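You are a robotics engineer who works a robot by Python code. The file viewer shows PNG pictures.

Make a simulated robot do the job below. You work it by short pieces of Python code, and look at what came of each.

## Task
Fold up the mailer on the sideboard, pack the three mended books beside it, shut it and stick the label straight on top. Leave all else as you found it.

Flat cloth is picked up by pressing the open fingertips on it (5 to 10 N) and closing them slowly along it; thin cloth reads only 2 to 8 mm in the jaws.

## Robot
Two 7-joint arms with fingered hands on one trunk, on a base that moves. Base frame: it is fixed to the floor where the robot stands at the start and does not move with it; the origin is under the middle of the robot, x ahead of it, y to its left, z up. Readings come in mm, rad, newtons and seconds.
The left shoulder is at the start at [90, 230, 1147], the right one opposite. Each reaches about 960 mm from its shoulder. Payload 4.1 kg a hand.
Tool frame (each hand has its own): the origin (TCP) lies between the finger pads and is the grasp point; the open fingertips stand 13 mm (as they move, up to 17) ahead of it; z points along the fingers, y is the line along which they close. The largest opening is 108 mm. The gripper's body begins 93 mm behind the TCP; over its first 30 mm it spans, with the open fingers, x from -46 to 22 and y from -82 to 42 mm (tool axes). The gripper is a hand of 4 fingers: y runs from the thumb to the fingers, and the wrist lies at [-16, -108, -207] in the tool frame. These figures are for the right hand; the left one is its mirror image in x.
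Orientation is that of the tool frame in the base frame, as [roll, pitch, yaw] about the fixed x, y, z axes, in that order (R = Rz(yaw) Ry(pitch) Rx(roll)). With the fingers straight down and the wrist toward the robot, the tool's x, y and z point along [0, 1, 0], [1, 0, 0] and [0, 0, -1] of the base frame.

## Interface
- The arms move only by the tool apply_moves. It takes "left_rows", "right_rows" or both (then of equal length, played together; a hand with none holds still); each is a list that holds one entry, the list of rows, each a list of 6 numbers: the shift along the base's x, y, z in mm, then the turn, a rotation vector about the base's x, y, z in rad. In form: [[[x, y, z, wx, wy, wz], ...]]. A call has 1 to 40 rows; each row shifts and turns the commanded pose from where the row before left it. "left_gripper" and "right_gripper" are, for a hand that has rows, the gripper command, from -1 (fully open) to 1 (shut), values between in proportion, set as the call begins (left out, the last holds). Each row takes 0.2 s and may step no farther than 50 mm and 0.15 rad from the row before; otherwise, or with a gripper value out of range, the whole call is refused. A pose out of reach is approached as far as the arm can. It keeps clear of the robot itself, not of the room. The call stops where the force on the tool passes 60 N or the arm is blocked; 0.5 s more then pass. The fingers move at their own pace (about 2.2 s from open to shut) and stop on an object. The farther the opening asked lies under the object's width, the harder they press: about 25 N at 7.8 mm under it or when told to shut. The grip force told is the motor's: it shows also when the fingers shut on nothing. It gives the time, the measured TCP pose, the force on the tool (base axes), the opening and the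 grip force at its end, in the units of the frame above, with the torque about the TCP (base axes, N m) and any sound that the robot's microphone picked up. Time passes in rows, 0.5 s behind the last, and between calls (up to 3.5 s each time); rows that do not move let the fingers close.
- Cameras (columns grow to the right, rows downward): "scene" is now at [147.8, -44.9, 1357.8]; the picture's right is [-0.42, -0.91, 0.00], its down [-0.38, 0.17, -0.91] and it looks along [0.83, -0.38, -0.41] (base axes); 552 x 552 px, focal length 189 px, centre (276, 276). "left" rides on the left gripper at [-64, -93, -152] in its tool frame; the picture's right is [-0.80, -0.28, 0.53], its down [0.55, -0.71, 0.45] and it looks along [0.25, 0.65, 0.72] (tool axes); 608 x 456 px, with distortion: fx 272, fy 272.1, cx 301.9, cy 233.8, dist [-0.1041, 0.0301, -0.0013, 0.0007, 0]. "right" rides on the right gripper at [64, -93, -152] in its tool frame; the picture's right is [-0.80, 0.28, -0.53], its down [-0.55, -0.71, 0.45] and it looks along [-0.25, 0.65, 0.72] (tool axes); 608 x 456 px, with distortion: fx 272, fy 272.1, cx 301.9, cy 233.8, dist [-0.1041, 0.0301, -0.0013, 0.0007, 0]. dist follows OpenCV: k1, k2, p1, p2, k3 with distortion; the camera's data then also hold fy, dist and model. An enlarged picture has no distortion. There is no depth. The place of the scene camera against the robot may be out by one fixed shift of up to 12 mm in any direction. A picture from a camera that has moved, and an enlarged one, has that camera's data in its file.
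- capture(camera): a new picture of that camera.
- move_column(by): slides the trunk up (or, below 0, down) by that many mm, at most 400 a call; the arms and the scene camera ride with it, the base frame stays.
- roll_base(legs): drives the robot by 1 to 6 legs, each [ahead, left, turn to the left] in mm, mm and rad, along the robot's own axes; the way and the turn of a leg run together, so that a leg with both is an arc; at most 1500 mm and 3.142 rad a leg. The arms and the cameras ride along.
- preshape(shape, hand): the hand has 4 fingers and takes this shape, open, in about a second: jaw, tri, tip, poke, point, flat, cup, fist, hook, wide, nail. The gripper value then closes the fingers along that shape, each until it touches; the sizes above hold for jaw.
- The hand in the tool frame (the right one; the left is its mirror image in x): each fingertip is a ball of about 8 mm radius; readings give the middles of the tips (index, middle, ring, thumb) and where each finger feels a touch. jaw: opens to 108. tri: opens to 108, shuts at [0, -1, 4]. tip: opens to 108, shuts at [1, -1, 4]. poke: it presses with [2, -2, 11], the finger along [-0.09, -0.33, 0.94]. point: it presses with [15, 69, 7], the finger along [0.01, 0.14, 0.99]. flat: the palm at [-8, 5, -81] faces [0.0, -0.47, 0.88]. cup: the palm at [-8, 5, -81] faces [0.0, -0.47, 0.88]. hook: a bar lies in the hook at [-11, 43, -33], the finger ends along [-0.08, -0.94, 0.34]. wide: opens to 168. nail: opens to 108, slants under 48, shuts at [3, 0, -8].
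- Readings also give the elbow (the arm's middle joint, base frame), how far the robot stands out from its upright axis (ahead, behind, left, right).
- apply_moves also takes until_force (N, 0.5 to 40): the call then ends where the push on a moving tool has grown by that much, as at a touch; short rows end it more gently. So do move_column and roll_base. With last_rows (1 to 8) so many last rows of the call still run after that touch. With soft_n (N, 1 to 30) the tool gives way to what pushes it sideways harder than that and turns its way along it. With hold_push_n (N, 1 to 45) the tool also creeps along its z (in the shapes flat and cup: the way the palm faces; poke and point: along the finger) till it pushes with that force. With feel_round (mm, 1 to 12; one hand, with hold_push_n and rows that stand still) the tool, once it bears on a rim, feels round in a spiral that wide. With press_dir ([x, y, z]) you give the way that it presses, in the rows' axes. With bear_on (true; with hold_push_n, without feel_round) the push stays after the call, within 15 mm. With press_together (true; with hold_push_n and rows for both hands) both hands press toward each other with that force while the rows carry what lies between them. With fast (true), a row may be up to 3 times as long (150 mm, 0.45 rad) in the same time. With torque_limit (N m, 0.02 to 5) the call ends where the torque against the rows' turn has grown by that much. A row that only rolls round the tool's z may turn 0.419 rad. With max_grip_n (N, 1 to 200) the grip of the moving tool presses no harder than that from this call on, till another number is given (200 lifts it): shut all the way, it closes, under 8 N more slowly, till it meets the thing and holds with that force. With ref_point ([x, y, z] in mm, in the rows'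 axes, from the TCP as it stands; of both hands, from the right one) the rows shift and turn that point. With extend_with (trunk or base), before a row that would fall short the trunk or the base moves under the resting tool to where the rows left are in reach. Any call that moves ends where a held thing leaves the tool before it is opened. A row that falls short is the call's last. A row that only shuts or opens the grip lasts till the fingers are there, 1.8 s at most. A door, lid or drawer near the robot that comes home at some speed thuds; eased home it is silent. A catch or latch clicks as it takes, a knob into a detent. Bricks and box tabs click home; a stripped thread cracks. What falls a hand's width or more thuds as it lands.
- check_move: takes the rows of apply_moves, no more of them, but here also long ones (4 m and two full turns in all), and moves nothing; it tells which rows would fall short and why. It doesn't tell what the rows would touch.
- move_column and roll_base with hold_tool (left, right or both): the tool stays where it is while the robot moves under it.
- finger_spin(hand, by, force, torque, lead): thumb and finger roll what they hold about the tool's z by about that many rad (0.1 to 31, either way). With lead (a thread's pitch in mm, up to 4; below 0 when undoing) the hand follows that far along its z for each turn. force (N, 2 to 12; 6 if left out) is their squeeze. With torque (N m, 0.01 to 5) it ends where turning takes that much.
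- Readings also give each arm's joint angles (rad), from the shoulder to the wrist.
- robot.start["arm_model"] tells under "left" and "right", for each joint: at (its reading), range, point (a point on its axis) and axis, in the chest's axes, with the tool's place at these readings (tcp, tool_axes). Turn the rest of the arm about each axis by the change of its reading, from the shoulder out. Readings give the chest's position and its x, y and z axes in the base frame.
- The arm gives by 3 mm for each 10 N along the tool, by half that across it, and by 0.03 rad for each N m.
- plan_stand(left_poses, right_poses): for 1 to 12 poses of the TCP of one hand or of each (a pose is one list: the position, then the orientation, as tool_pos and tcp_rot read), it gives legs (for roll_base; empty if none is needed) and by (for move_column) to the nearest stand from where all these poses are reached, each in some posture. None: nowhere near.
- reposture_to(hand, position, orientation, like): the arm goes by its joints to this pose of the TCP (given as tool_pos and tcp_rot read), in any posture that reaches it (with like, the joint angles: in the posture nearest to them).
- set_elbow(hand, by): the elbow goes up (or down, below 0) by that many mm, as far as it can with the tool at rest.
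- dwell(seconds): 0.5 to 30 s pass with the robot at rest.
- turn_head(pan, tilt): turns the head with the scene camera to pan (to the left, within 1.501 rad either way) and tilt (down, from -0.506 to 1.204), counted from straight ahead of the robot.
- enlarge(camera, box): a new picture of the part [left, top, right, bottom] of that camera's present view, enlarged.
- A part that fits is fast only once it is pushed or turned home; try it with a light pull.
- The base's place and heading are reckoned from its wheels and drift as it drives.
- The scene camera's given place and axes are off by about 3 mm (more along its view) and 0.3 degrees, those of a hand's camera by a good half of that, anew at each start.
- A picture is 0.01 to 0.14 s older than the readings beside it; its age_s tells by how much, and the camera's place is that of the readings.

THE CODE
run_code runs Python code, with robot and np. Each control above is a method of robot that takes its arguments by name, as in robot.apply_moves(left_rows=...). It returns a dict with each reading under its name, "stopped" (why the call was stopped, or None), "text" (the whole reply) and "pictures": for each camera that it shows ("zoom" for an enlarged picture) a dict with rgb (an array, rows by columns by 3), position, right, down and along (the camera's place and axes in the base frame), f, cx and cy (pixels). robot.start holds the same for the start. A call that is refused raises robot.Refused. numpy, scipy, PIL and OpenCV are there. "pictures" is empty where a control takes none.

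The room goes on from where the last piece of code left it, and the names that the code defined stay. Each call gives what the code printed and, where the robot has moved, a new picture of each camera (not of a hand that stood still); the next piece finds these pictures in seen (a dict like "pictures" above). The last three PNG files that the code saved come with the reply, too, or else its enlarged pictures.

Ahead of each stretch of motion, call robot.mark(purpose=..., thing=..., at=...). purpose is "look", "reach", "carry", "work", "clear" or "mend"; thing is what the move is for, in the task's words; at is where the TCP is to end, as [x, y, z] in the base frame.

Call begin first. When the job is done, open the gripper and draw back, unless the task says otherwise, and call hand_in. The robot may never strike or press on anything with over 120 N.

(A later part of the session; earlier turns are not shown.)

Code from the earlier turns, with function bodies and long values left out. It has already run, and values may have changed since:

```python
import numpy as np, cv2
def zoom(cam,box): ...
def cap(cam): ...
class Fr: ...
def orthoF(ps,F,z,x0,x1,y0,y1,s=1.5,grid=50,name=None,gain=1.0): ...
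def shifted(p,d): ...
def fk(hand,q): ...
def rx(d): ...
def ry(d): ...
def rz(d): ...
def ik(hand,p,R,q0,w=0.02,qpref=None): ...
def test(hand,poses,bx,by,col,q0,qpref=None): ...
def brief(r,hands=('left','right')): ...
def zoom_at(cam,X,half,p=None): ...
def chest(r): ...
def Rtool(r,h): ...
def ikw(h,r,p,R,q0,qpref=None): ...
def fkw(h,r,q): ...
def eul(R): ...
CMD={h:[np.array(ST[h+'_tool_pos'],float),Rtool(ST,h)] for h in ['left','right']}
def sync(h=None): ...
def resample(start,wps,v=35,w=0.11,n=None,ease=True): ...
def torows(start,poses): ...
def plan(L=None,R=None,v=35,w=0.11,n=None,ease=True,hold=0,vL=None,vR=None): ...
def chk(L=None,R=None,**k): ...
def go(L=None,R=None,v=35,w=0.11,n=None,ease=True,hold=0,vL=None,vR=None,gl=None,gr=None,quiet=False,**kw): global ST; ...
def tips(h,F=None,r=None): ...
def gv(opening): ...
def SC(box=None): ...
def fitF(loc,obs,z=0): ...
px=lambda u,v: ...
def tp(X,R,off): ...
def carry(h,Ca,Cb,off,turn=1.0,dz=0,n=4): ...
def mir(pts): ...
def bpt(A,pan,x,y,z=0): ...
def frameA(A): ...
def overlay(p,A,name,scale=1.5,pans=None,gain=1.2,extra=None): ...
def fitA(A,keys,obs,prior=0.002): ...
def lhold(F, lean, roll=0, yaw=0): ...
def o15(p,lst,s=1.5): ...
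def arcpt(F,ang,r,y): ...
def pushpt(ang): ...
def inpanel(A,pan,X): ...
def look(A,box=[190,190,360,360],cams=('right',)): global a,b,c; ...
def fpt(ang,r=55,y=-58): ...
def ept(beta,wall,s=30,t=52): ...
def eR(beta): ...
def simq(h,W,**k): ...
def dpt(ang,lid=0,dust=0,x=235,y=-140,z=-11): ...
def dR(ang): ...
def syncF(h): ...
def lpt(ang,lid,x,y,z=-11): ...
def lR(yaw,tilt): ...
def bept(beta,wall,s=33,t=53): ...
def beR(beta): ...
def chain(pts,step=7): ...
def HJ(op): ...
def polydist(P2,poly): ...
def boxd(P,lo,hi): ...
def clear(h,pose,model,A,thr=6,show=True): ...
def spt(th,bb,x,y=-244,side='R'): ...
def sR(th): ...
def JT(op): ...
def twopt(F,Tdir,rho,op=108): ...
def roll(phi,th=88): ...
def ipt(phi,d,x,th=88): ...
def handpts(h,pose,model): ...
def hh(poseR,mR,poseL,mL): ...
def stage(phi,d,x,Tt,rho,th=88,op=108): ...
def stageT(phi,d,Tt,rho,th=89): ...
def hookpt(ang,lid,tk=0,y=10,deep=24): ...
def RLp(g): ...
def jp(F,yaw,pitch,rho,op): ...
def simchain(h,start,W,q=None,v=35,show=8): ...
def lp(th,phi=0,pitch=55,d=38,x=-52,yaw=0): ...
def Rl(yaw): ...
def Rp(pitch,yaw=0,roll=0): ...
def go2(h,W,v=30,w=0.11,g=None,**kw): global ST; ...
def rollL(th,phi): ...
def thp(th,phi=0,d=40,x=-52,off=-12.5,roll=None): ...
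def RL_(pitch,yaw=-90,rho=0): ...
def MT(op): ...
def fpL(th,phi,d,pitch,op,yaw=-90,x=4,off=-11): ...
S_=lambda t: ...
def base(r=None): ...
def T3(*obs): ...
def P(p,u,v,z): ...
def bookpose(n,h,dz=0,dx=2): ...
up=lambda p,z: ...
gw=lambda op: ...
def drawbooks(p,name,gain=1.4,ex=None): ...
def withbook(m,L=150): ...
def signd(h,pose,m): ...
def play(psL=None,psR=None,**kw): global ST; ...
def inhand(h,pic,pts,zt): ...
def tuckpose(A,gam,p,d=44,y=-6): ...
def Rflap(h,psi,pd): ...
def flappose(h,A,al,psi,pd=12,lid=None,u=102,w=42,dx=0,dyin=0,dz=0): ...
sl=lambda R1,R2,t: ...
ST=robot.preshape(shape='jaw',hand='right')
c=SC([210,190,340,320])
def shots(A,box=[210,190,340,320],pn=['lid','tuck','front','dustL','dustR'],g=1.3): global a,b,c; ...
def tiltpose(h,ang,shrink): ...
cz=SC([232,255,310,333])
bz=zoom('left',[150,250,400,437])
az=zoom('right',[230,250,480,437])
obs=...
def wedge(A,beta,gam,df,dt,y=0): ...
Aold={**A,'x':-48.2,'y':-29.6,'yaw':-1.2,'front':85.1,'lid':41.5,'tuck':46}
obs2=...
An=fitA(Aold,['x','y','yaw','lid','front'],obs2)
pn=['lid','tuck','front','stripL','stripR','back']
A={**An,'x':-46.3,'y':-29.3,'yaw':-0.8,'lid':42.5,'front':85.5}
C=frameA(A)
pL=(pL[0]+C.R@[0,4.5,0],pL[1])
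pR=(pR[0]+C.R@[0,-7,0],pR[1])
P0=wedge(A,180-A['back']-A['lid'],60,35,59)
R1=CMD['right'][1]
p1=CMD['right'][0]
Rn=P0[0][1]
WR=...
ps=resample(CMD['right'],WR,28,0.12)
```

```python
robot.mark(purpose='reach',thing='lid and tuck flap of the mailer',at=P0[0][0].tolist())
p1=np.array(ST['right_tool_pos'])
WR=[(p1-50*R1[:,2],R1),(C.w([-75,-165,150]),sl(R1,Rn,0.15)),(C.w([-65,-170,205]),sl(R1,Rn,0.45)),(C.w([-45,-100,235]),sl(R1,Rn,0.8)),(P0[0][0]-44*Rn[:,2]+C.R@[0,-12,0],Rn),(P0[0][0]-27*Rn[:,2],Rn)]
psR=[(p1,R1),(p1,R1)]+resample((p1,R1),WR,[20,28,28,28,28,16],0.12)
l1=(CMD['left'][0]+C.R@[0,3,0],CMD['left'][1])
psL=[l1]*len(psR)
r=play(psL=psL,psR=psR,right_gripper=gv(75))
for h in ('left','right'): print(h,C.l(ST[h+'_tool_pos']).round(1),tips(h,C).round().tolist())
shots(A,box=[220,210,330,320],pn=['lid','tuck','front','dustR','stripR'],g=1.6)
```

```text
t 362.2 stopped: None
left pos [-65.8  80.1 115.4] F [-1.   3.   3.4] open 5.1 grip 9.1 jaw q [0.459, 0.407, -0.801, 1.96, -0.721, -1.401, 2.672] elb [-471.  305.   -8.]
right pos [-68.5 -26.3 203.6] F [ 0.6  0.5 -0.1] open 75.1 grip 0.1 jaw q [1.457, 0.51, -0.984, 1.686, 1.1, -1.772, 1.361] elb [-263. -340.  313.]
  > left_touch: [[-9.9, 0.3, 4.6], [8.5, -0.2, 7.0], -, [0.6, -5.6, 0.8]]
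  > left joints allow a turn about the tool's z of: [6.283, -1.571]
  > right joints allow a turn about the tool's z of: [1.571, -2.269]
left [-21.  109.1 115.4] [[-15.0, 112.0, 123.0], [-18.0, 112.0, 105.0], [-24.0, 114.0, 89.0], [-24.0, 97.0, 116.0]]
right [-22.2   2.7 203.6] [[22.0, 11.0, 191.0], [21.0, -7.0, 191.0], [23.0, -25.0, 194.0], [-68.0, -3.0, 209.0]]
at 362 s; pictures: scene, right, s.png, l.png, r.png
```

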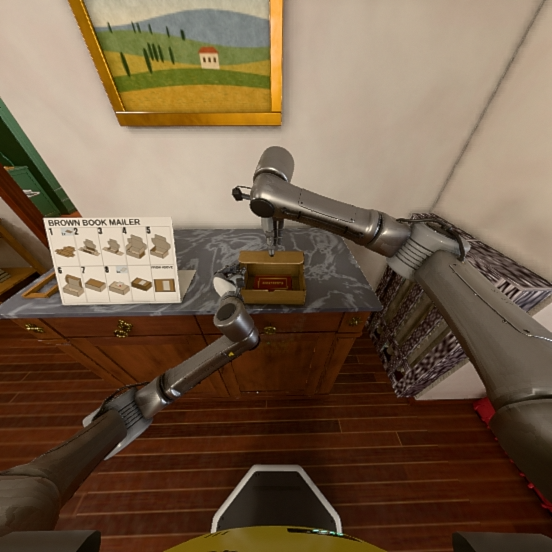

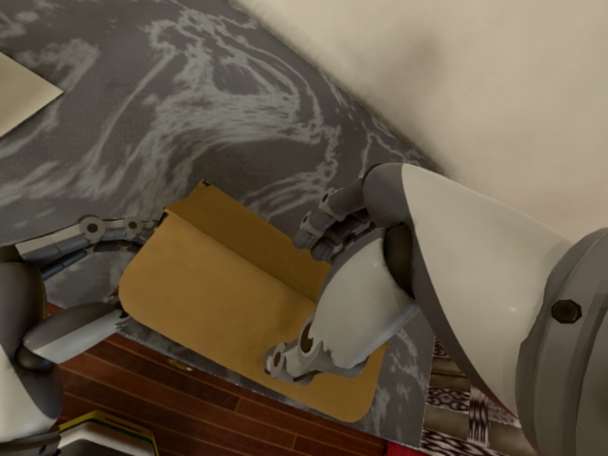

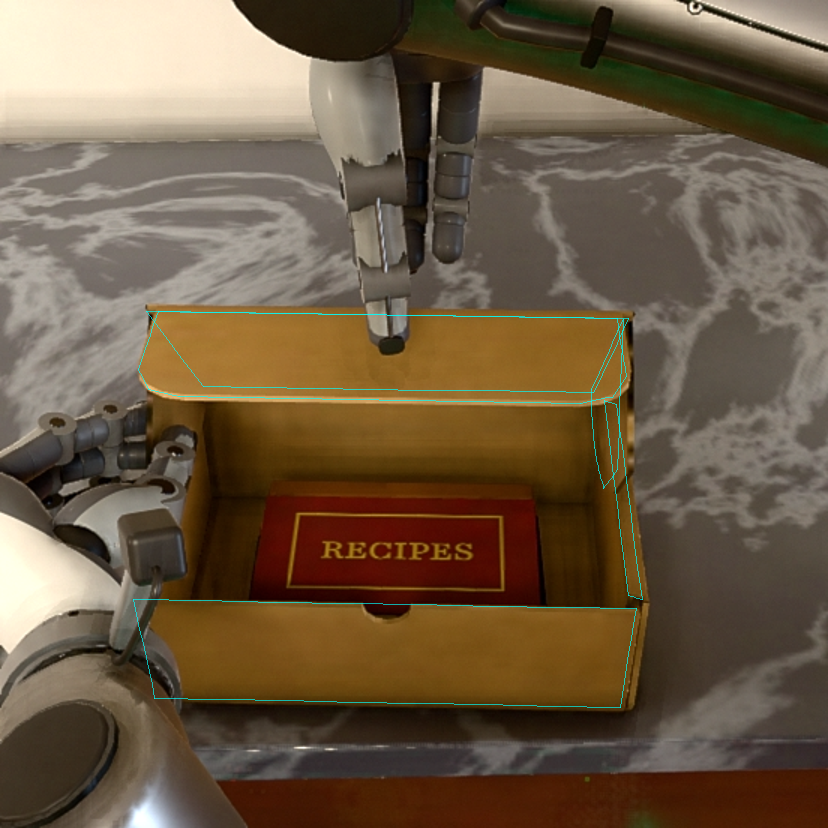

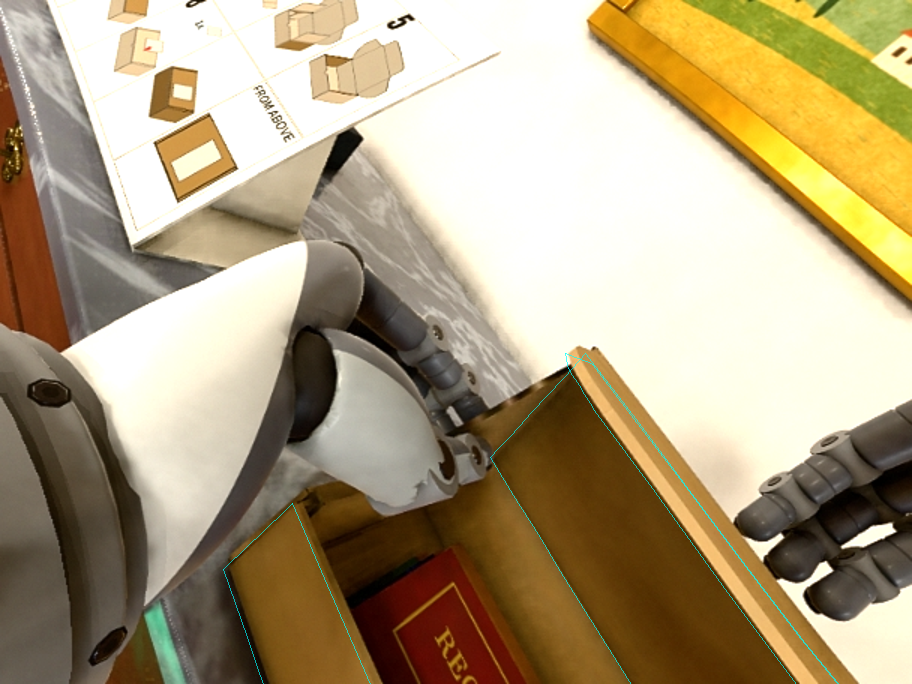

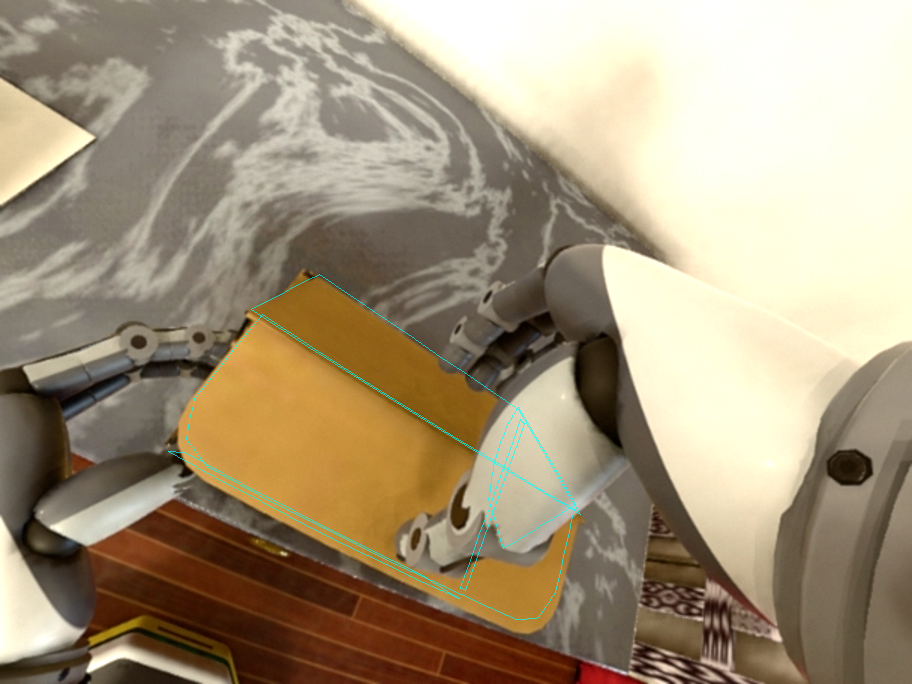

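```python
cz=SC([280,245,325,290]);overlay(cz,A,'s.png',pans=[],gain=1.9);overlay(cz,A,'r.png',pans=['dustR','stripR','lid'],gain=1.9)
```

```text
at 362 s; pictures: s.png, r.png
```

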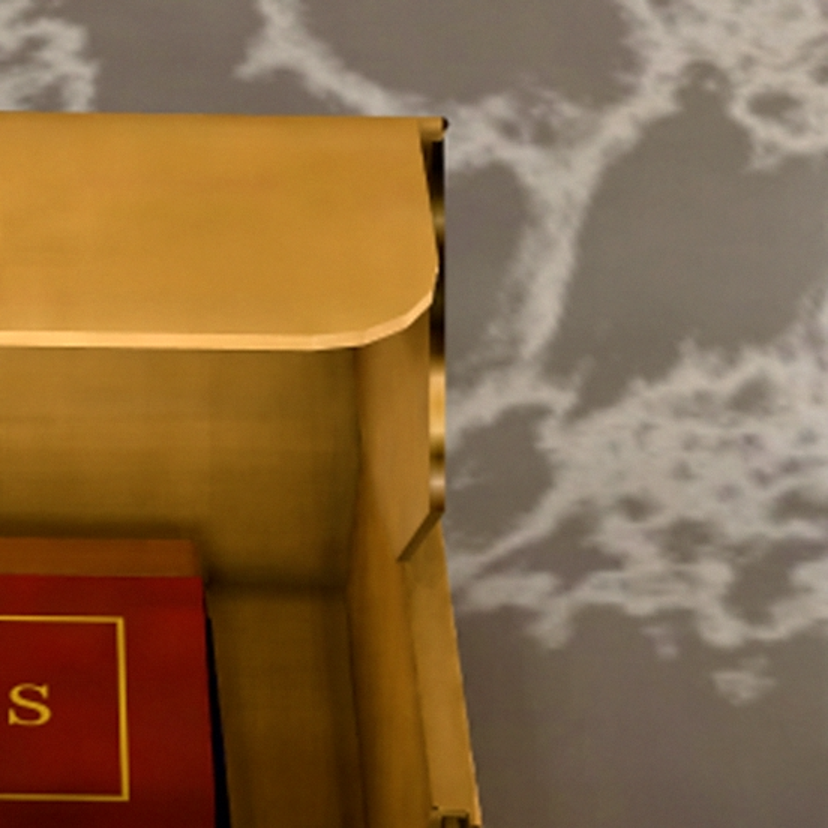

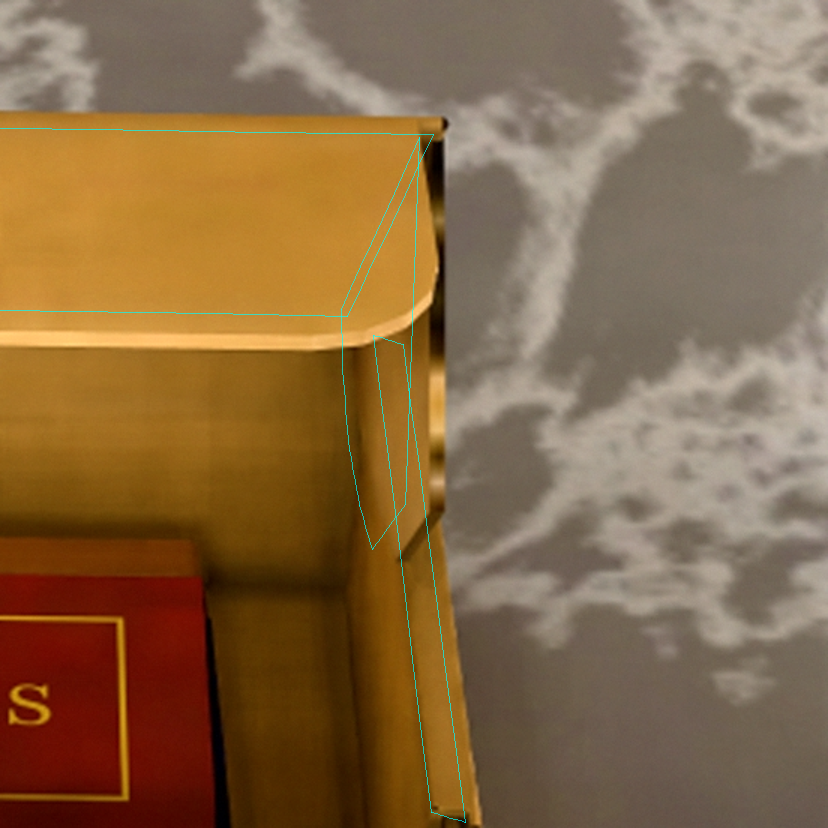

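```python
A['y']=-30.3;C=frameA(A)
P0=wedge(A,180-A['back']-A['lid'],60,35,58)
r=go(R=[P0[0]],v=8)
print(C.l(ST['right_tool_pos']).round(1),tips('right',C).round().tolist(),C.l(P0[0][0]).round(1))
print('left F',np.array(ST['left_contact_force'])@C.R)
shots(P0[3],box=[220,210,330,320],pn=['lid','tuck','front'],g=1.6)
```

```text
t 363.7 stopped: None
right pos [-74.7 -28.5 176.4] F [-0.3  1.1  0.8] open 74.3 grip 0.1 jaw q [1.414, 0.511, -1.002, 1.721, 1.075, -1.763, 1.382] elb [-266. -343.  297.]
  > left_touch: [[-8.8, 0.0, 5.1], [8.5, -1.3, 7.0], -, [-0.3, -6.2, -0.4]]
  > right_touch: [-, -, -, [-4.4, -43.0, 10.0]]
  > right joints allow a turn about the tool's z of: [1.745, -2.269]
   err right [-1.5 -2.5  1.3] 0.5
[-28.5   1.4 176.4] [[15.0, 10.0, 163.0], [15.0, -8.0, 163.0], [16.0, -26.0, 166.0], [-73.0, -4.0, 183.0]] [-27.    4.  175.1]
left F [-0.1  1.8  1.3]
at 364 s; pictures: scene, right, s.png, l.png, r.png
```

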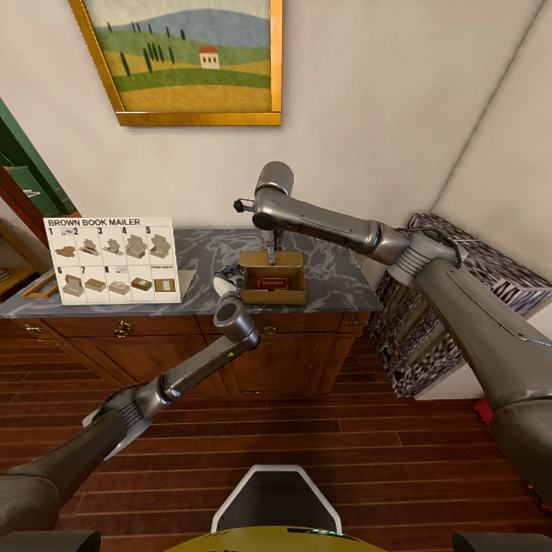

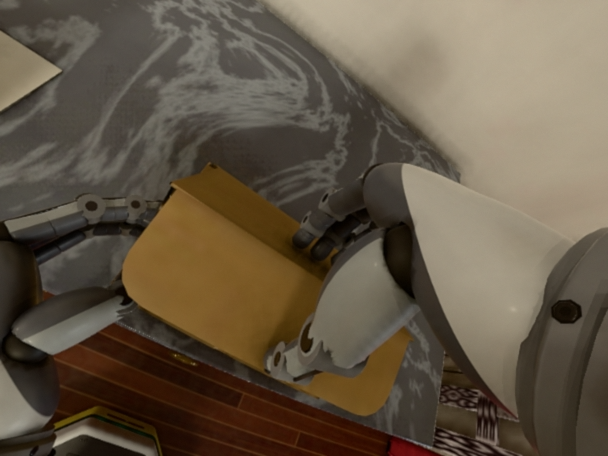

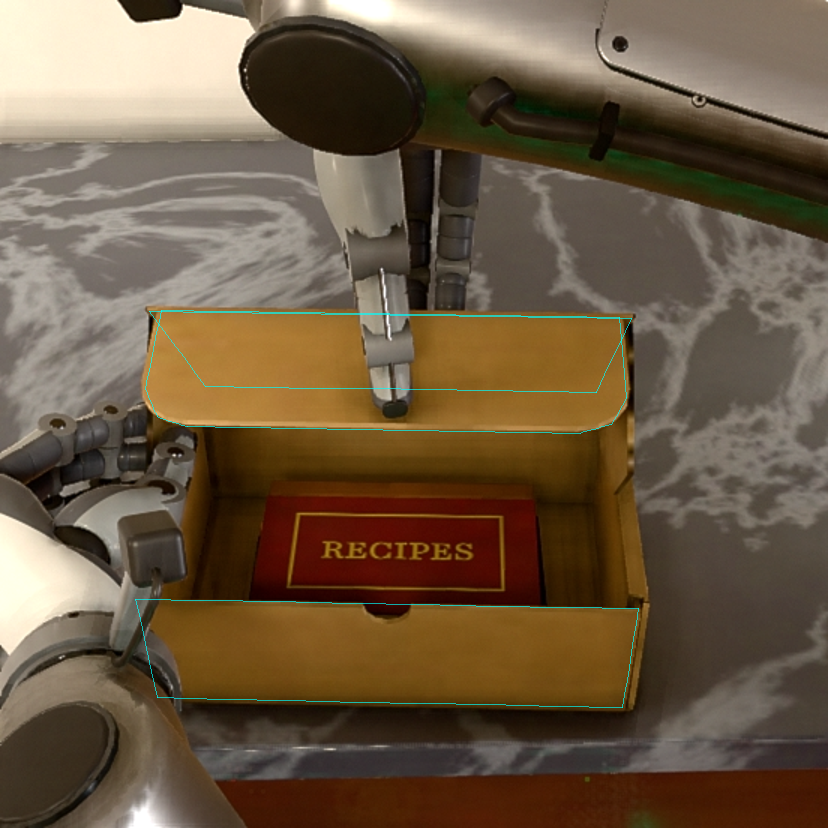

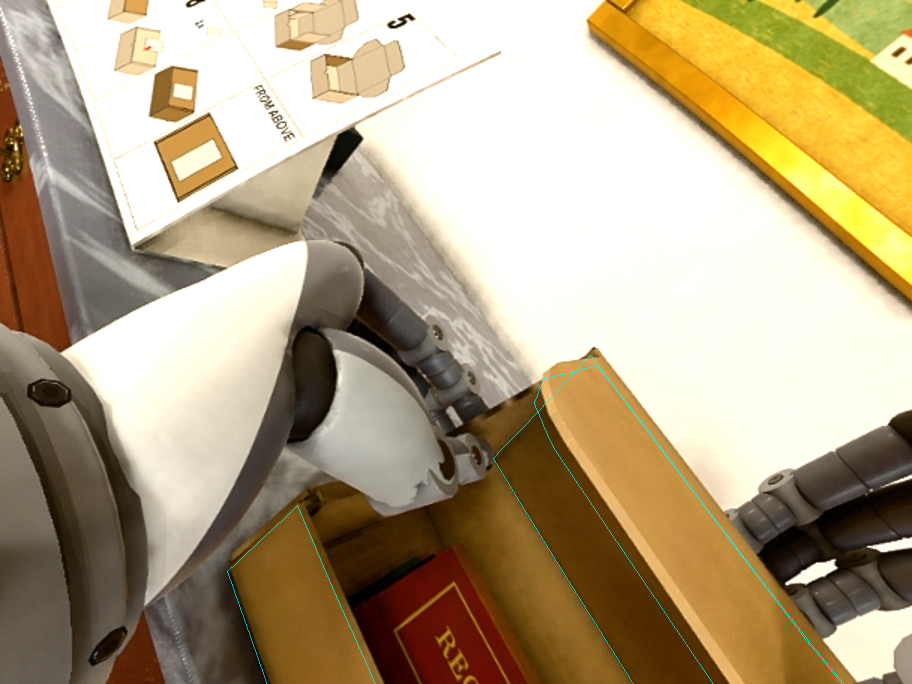

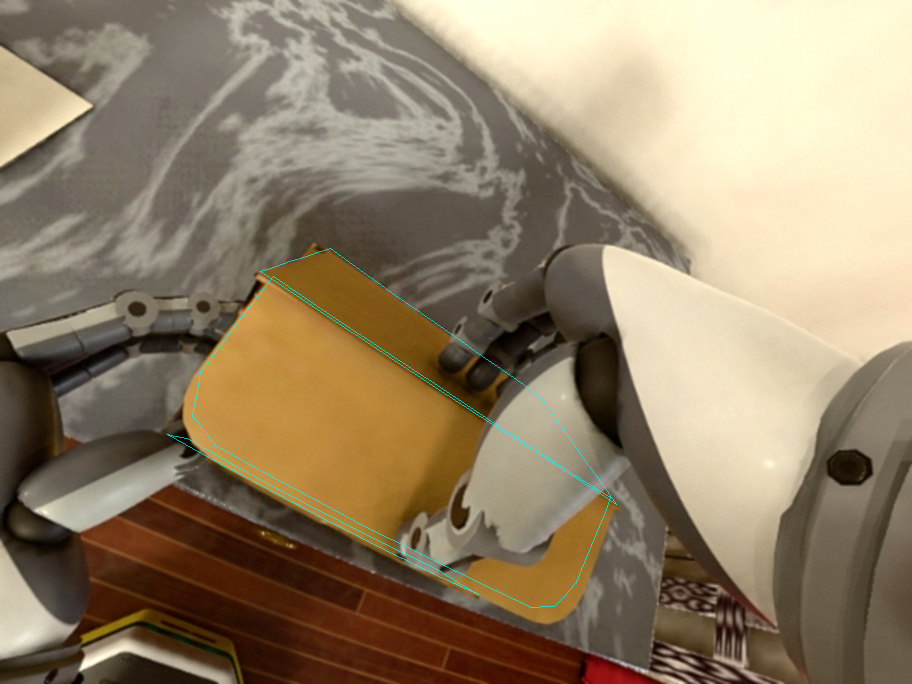

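```python
pl=np.array(ST['left_tool_pos']);RL1=CMD['left'][1]
WL=[(pl-52*RL1[:,2],RL1),(C.w([-105,185,138]),RL1)]
robot.mark(purpose='clear',thing='left dust flap of the mailer',at=WL[-1][0].tolist())
psL=[(pl,RL1),(pl,RL1)]+resample((pl,RL1),WL,[18,26])
Pw=wedge(A,45,61,35,58)
psR=resample(CMD['right'],[Pw[0]],n=4);psR=psR+[psR[-1]]*(len(psL)-4)
for i,p in enumerate(psL): print(clear('left',p,HJ(min(40,10*(i+1))),Pw[3],thr=8,show=False),hh(psR[i],HJ(75),p,HJ(40)))
r=play(psL=psL,psR=psR,left_gripper=gv(40))
print(C.l(ST['right_tool_pos']).round(1),tips('right',C).round().tolist(),C.l(Pw[0][0]).round(1))
shots(Pw[3],box=[220,220,325,325],pn=['lid','tuck','front'],g=1.6)
```

```text
[('index', 'dustL', 6), ('middle', 'dustL', 7), ('ring', 'stripL', 8), ('thumb', 'dustL', -2)] 75.0
[('thumb', 'dustL', 2)] 72.0
[('thumb', 'dustL', 4)] 73.0
[('thumb', 'dustL', 5)] 78.0
[] 86.0
[] 98.0
[] 118.0
[] 137.0
[] 147.0
t 366.4 stopped: None
left pos [-149.2  156.4  140.7] F [ 0.   0.4 -0.3] open 38.5 grip 0.1 jaw q [0.274, 0.572, -0.73, 2.295, -0.691, -1.443, 2.587] elb [-544.  369.  -10.]
right pos [-82.  -28.1 168.8] F [ 0.3 -0.6  1.3] open 75.4 grip 0.1 jaw q [1.395, 0.534, -1.04, 1.812, 0.995, -1.744, 1.442] elb [-267. -356.  290.]
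  > right_touch: [[8.4, 41.0, 10.2], -, -, [-5.2, -42.6, 10.4]]
  > left joints allow a turn about the tool's z of: [6.283, -1.222]
  > right joints allow a turn about the tool's z of: [1.92, -2.618]
[-35.7   1.7 168.8] [[9.0, 10.0, 159.0], [9.0, -8.0, 159.0], [10.0, -26.0, 163.0], [-82.0, -3.0, 171.0]] [-33.4   4.  167.2]
at 366 s; pictures: scene, right, left, s.png, l.png, r.png
```

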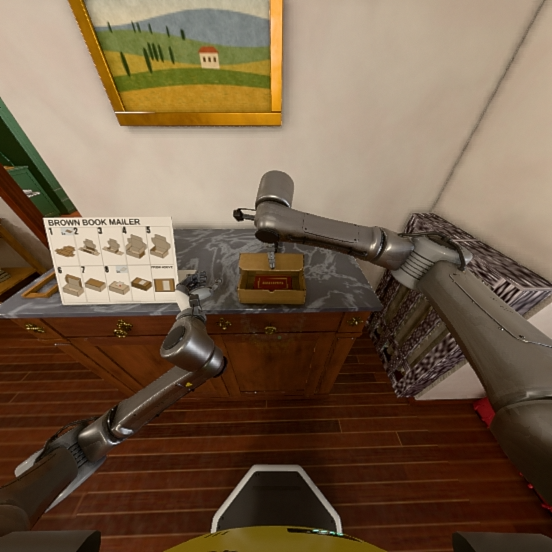

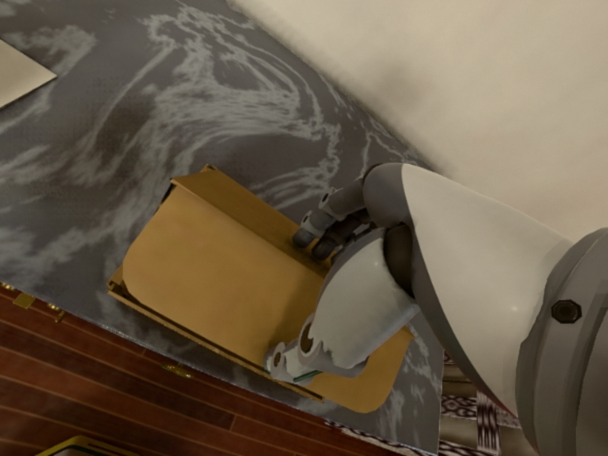

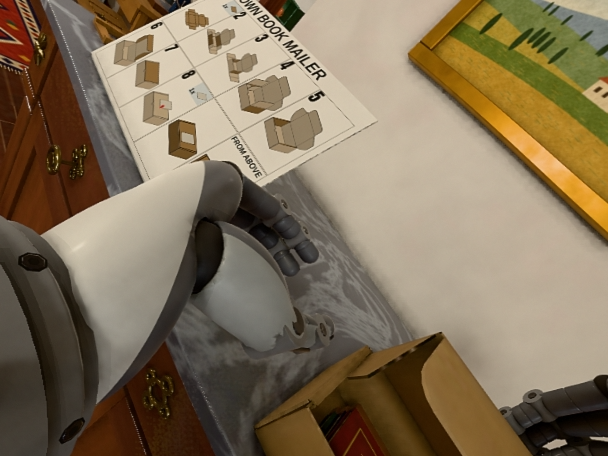

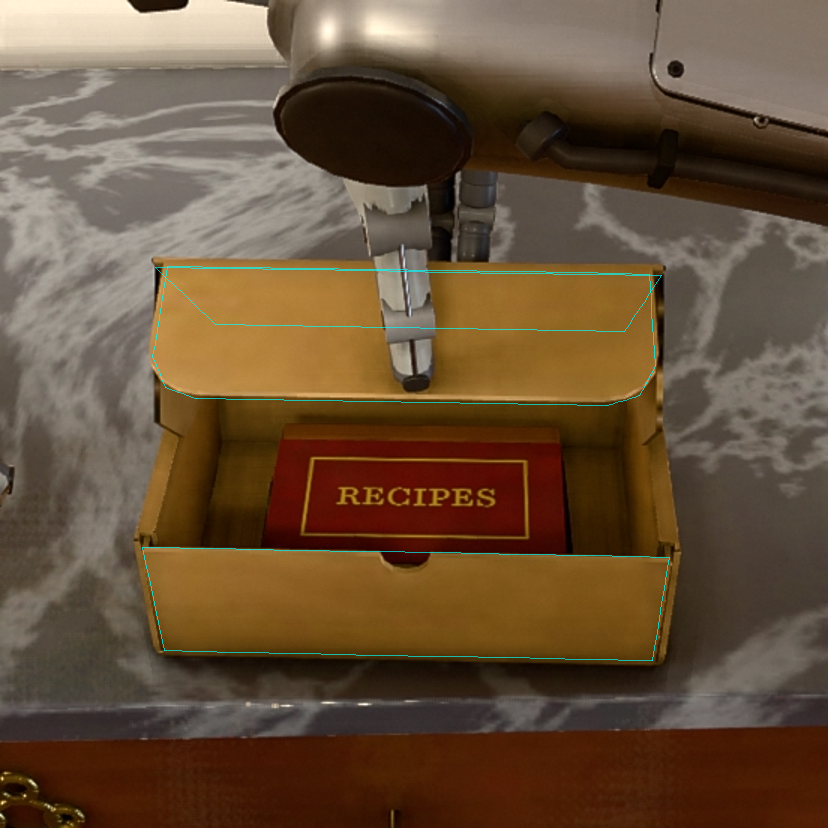

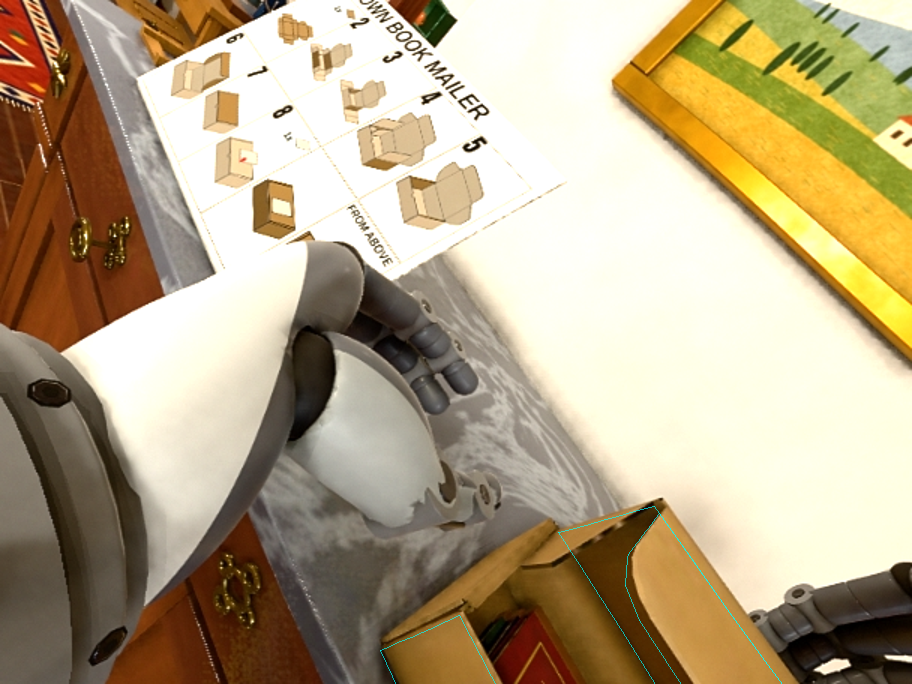

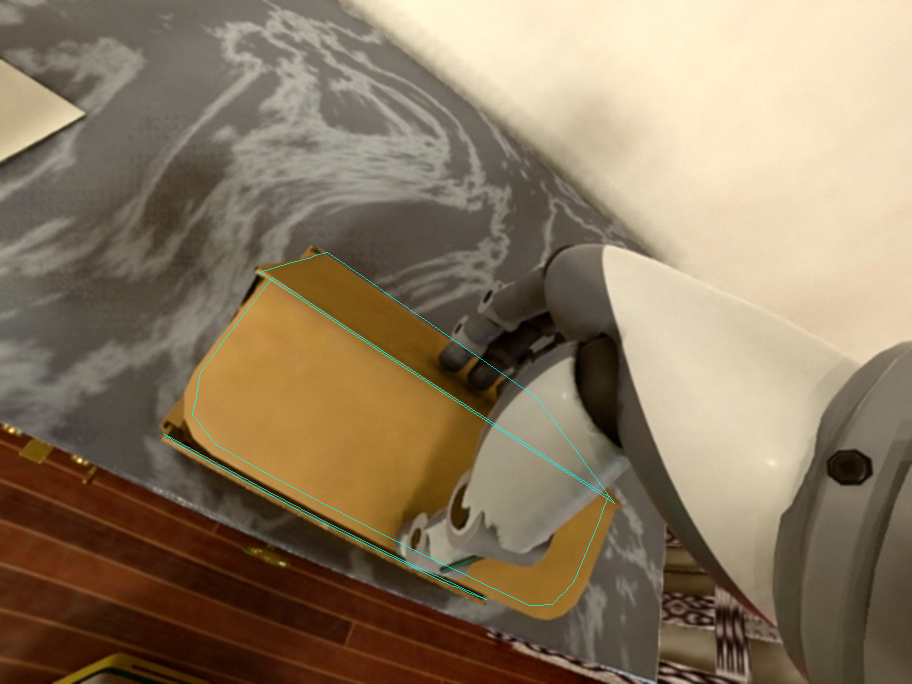

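```python
robot.mark(purpose='work',thing='lid and tuck flap of the mailer',at=wedge(A,20,97,38,38)[0][0].tolist())
def off(p,dx=0,dy=0,dz=0): return (p[0]+C.R@[dx,dy,dz],p[1])
Ws=[wedge(A,*x) for x in ((41,64,36,58),(36,68,38,58),(31,72,40,58))]
print([w_[1:3] for w_ in Ws])
r=go(R=[off(w_[0],1.5,1.5,-0.5) for w_ in Ws],v=7,w=0.06)
print(C.l(ST['right_tool_pos']).round(1),tips('right',C).round().tolist(),C.l(Ws[-1][0][0]).round(1))
shots(Ws[-1][3],box=[220,220,325,325],pn=['lid','tuck','front'],g=1.6)
```

```text
[(np.float64(-1.8), np.float64(73.4)), (np.float64(4.8), np.float64(73.8)), (np.float64(11.4), np.float64(73.9))]
t 368.3 stopped: None
right pos [-95.9 -25.3 130.1] F [-1.5 -0.5  2.2] open 78.7 grip 5.2 jaw q [1.292, 0.552, -1.22, 2.026, 0.552, -1.728, 1.618] elb [-277. -373.  247.]
  > right_touch: [[9.7, 41.2, 9.1], -, -, [-5.5, -41.9, 9.1]]
  > right joints allow a turn about the tool's z of: [1.396, -4.363]
   err right [-2.7 -1.2  1. ] 0.2
[-49.7   4.3 130.1] [[-4.0, 13.0, 135.0], [-4.0, -6.0, 134.0], [-4.0, -23.0, 139.0], [-94.0, -0.0, 118.0]] [-48.6   4.  129.6]
at 368 s; pictures: scene, right, s.png, l.png, r.png
```

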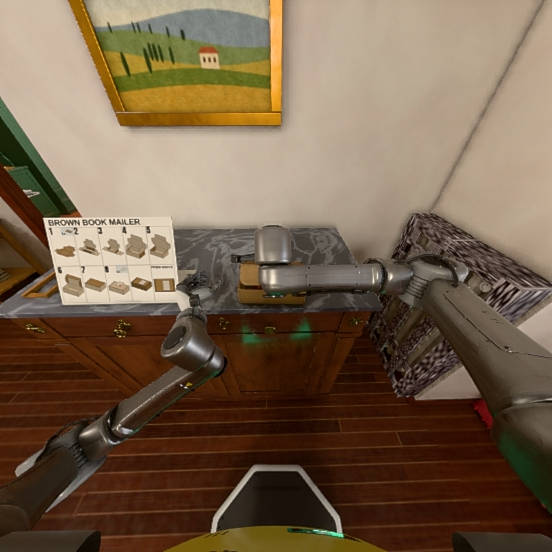

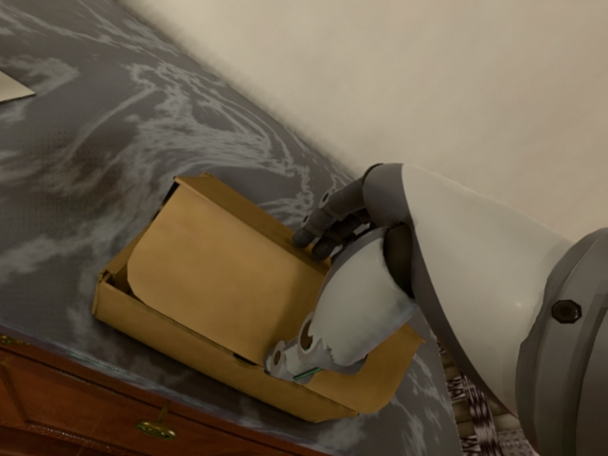

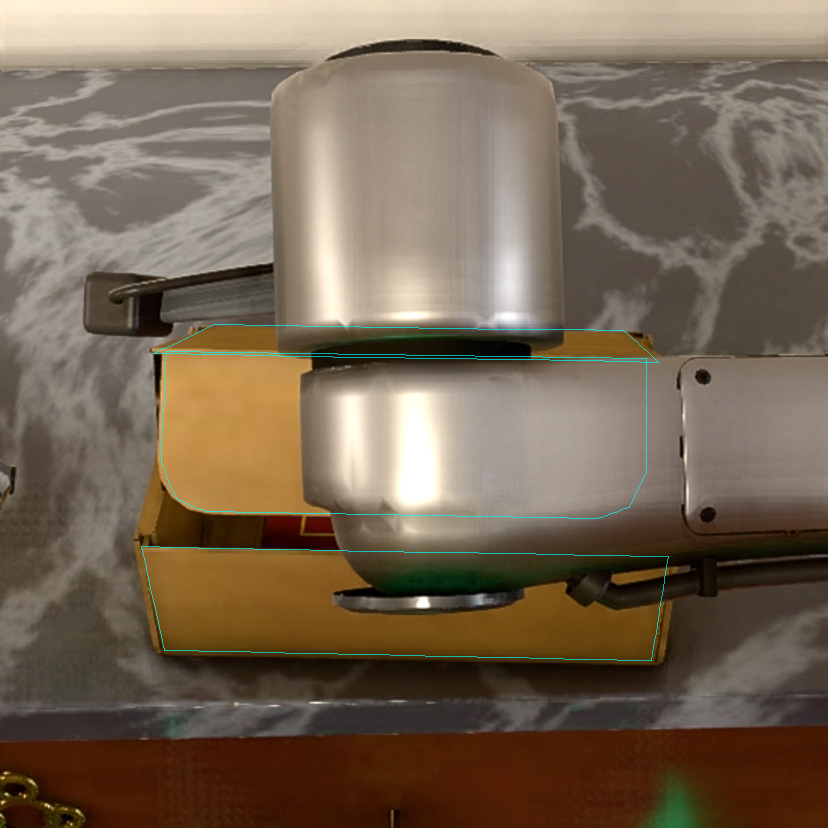

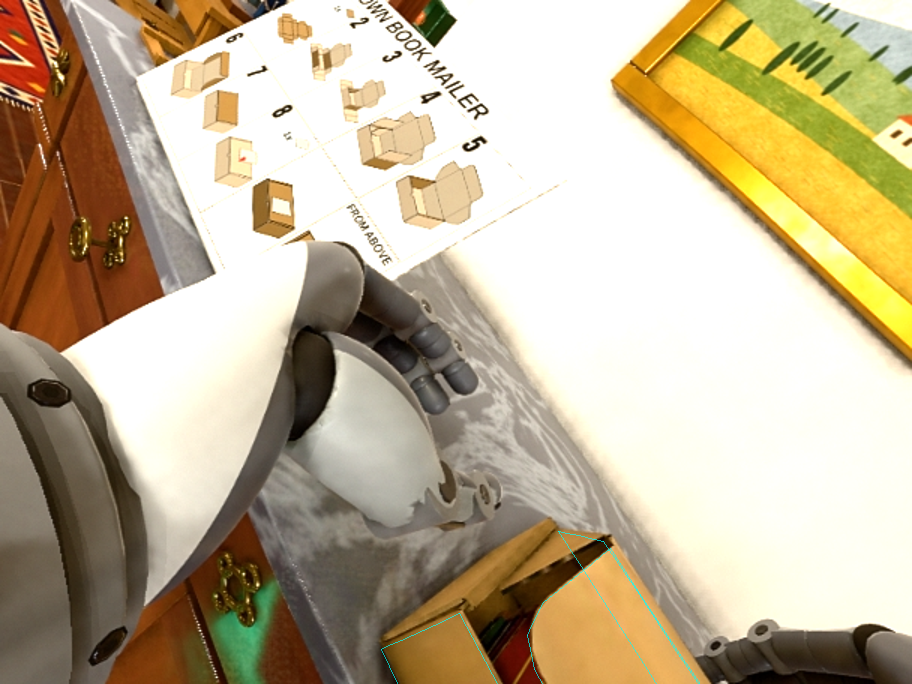

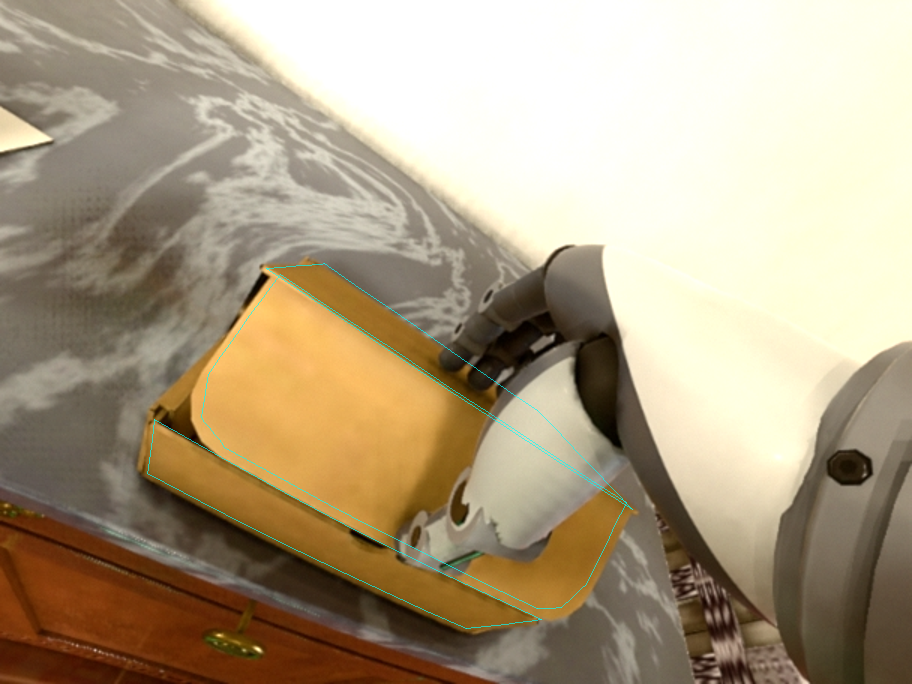

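```python
w1=wedge(A,30,85,39,49);print(w1[1:3],C.l(w1[0][0]).round(1))
r=go(R=[off(w1[0],2.5,1,-0.7)],n=2,hold=1,ease=False,gr=gv(w1[2]-1),max_grip_n=20)
print(C.l(ST['right_tool_pos']).round(1),tips('right',C).round().tolist())
shots(w1[3],box=[220,220,325,325],pn=['lid','tuck','front'],g=1.3)
```

```text
(np.float64(17.2), np.float64(60.8)) [-43.5   4.  126. ]
t 369.4 stopped: None
right pos [-91.  -25.4 126.7] F [-0.9 -0.8  2.5] open 63.1 grip 4.9 jaw q [1.285, 0.557, -1.283, 2.039, 0.421, -1.71, 1.656] elb [-280. -380.  242.]
  > right_touch: [[9.2, 33.4, 7.7], [-8.3, 34.4, 7.8], [-27.8, 30.8, 3.7], [-4.5, -36.3, 8.5]]
  > right joints allow a turn about the tool's z of: [1.222, -4.538]
   err right [-3.8 -0.7  1.4] 0.2
[-44.8   4.3 126.7] [[-6.0, 13.0, 135.0], [-6.0, -5.0, 135.0], [-10.0, -23.0, 138.0], [-82.0, -0.0, 112.0]]
at 369 s; pictures: scene, right, s.png, l.png, r.png
```

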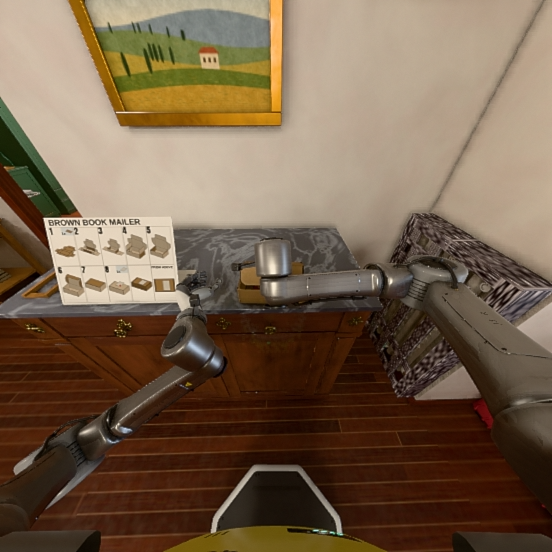

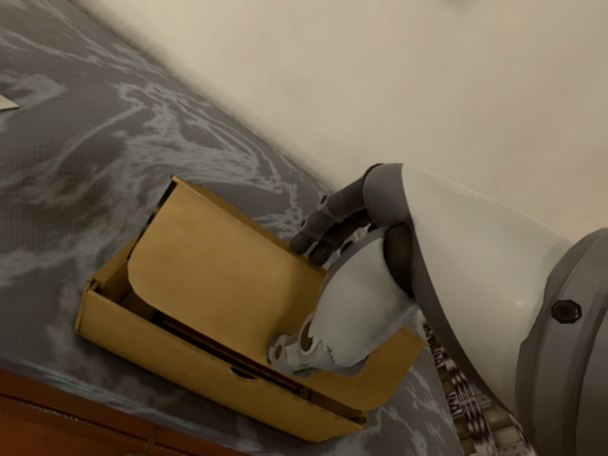

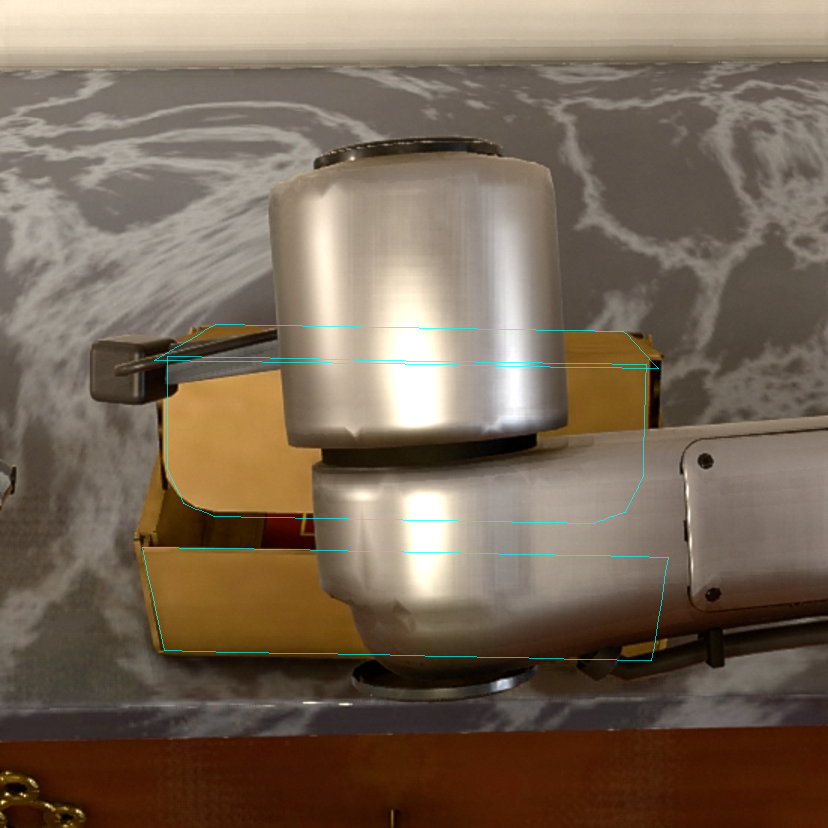

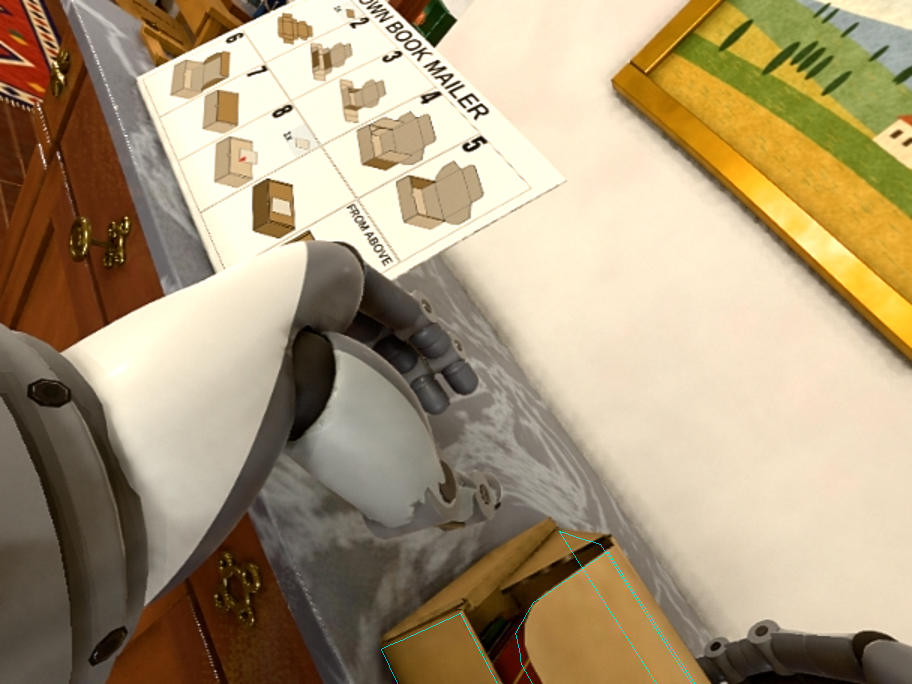

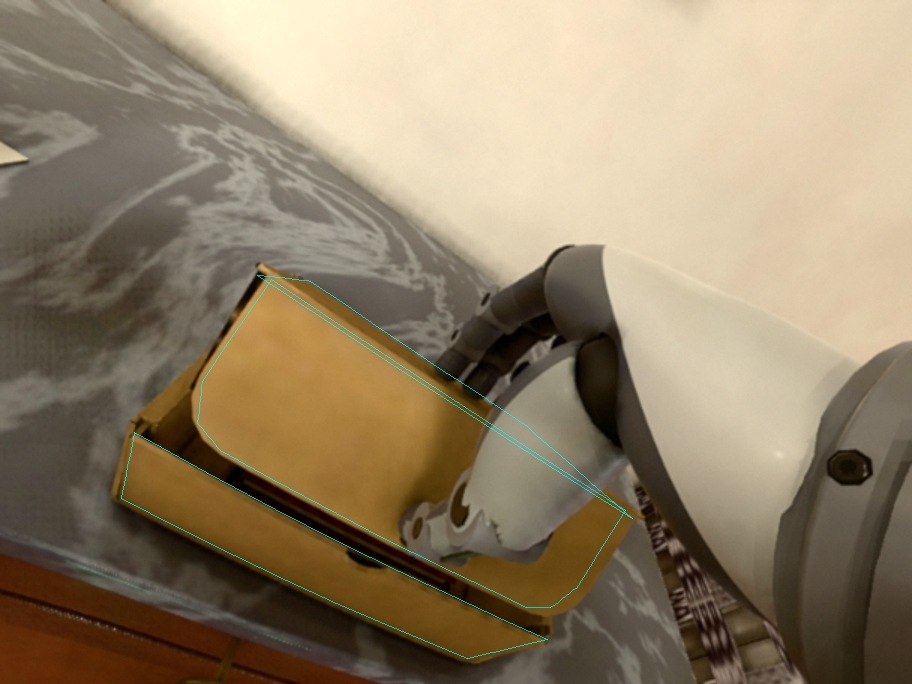

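```python
w2=wedge(A,29,99,38,39);print(w2[1:3],C.l(w2[0][0]).round(1))
r=go(R=[off(w2[0],3.5,1,-0.7)],n=2,hold=1,ease=False,gr=gv(w2[2]-1))
print(C.l(ST['right_tool_pos']).round(1),tips('right',C).round().tolist())
shots(w2[3],box=[220,220,325,325],pn=['lid','tuck','front'],g=1.3)
bz=zoom('left',[240,300,450,456]);overlay(bz,w2[3],'l.png',pans=['lid','tuck','front'],gain=1.6)
```

```text
(np.float64(20.9), np.float64(47.3)) [-38.5   4.  124.9]
t 370.6 stopped: None
right pos [-83.7 -26.2 125.5] F [-2.   0.1  3.7] open 54.7 grip 4.6 jaw q [1.276, 0.557, -1.314, 2.032, 0.34, -1.698, 1.67] elb [-283. -379.  239.]
  > right_touch: [[9.6, 30.2, 8.3], [-8.2, 31.2, 8.0], -, [-4.3, -32.4, 8.0]]
  > right joints allow a turn about the tool's z of: [1.222, -1.571]
   err right [-2.5 -1.4  1.3] 0.1
[-37.5   3.5 125.5] [[-3.0, 12.0, 134.0], [-3.0, -6.0, 135.0], [-5.0, -25.0, 137.0], [-70.0, -1.0, 110.0]]
at 371 s; pictures: scene, right, s.png, r.png, l.png
```

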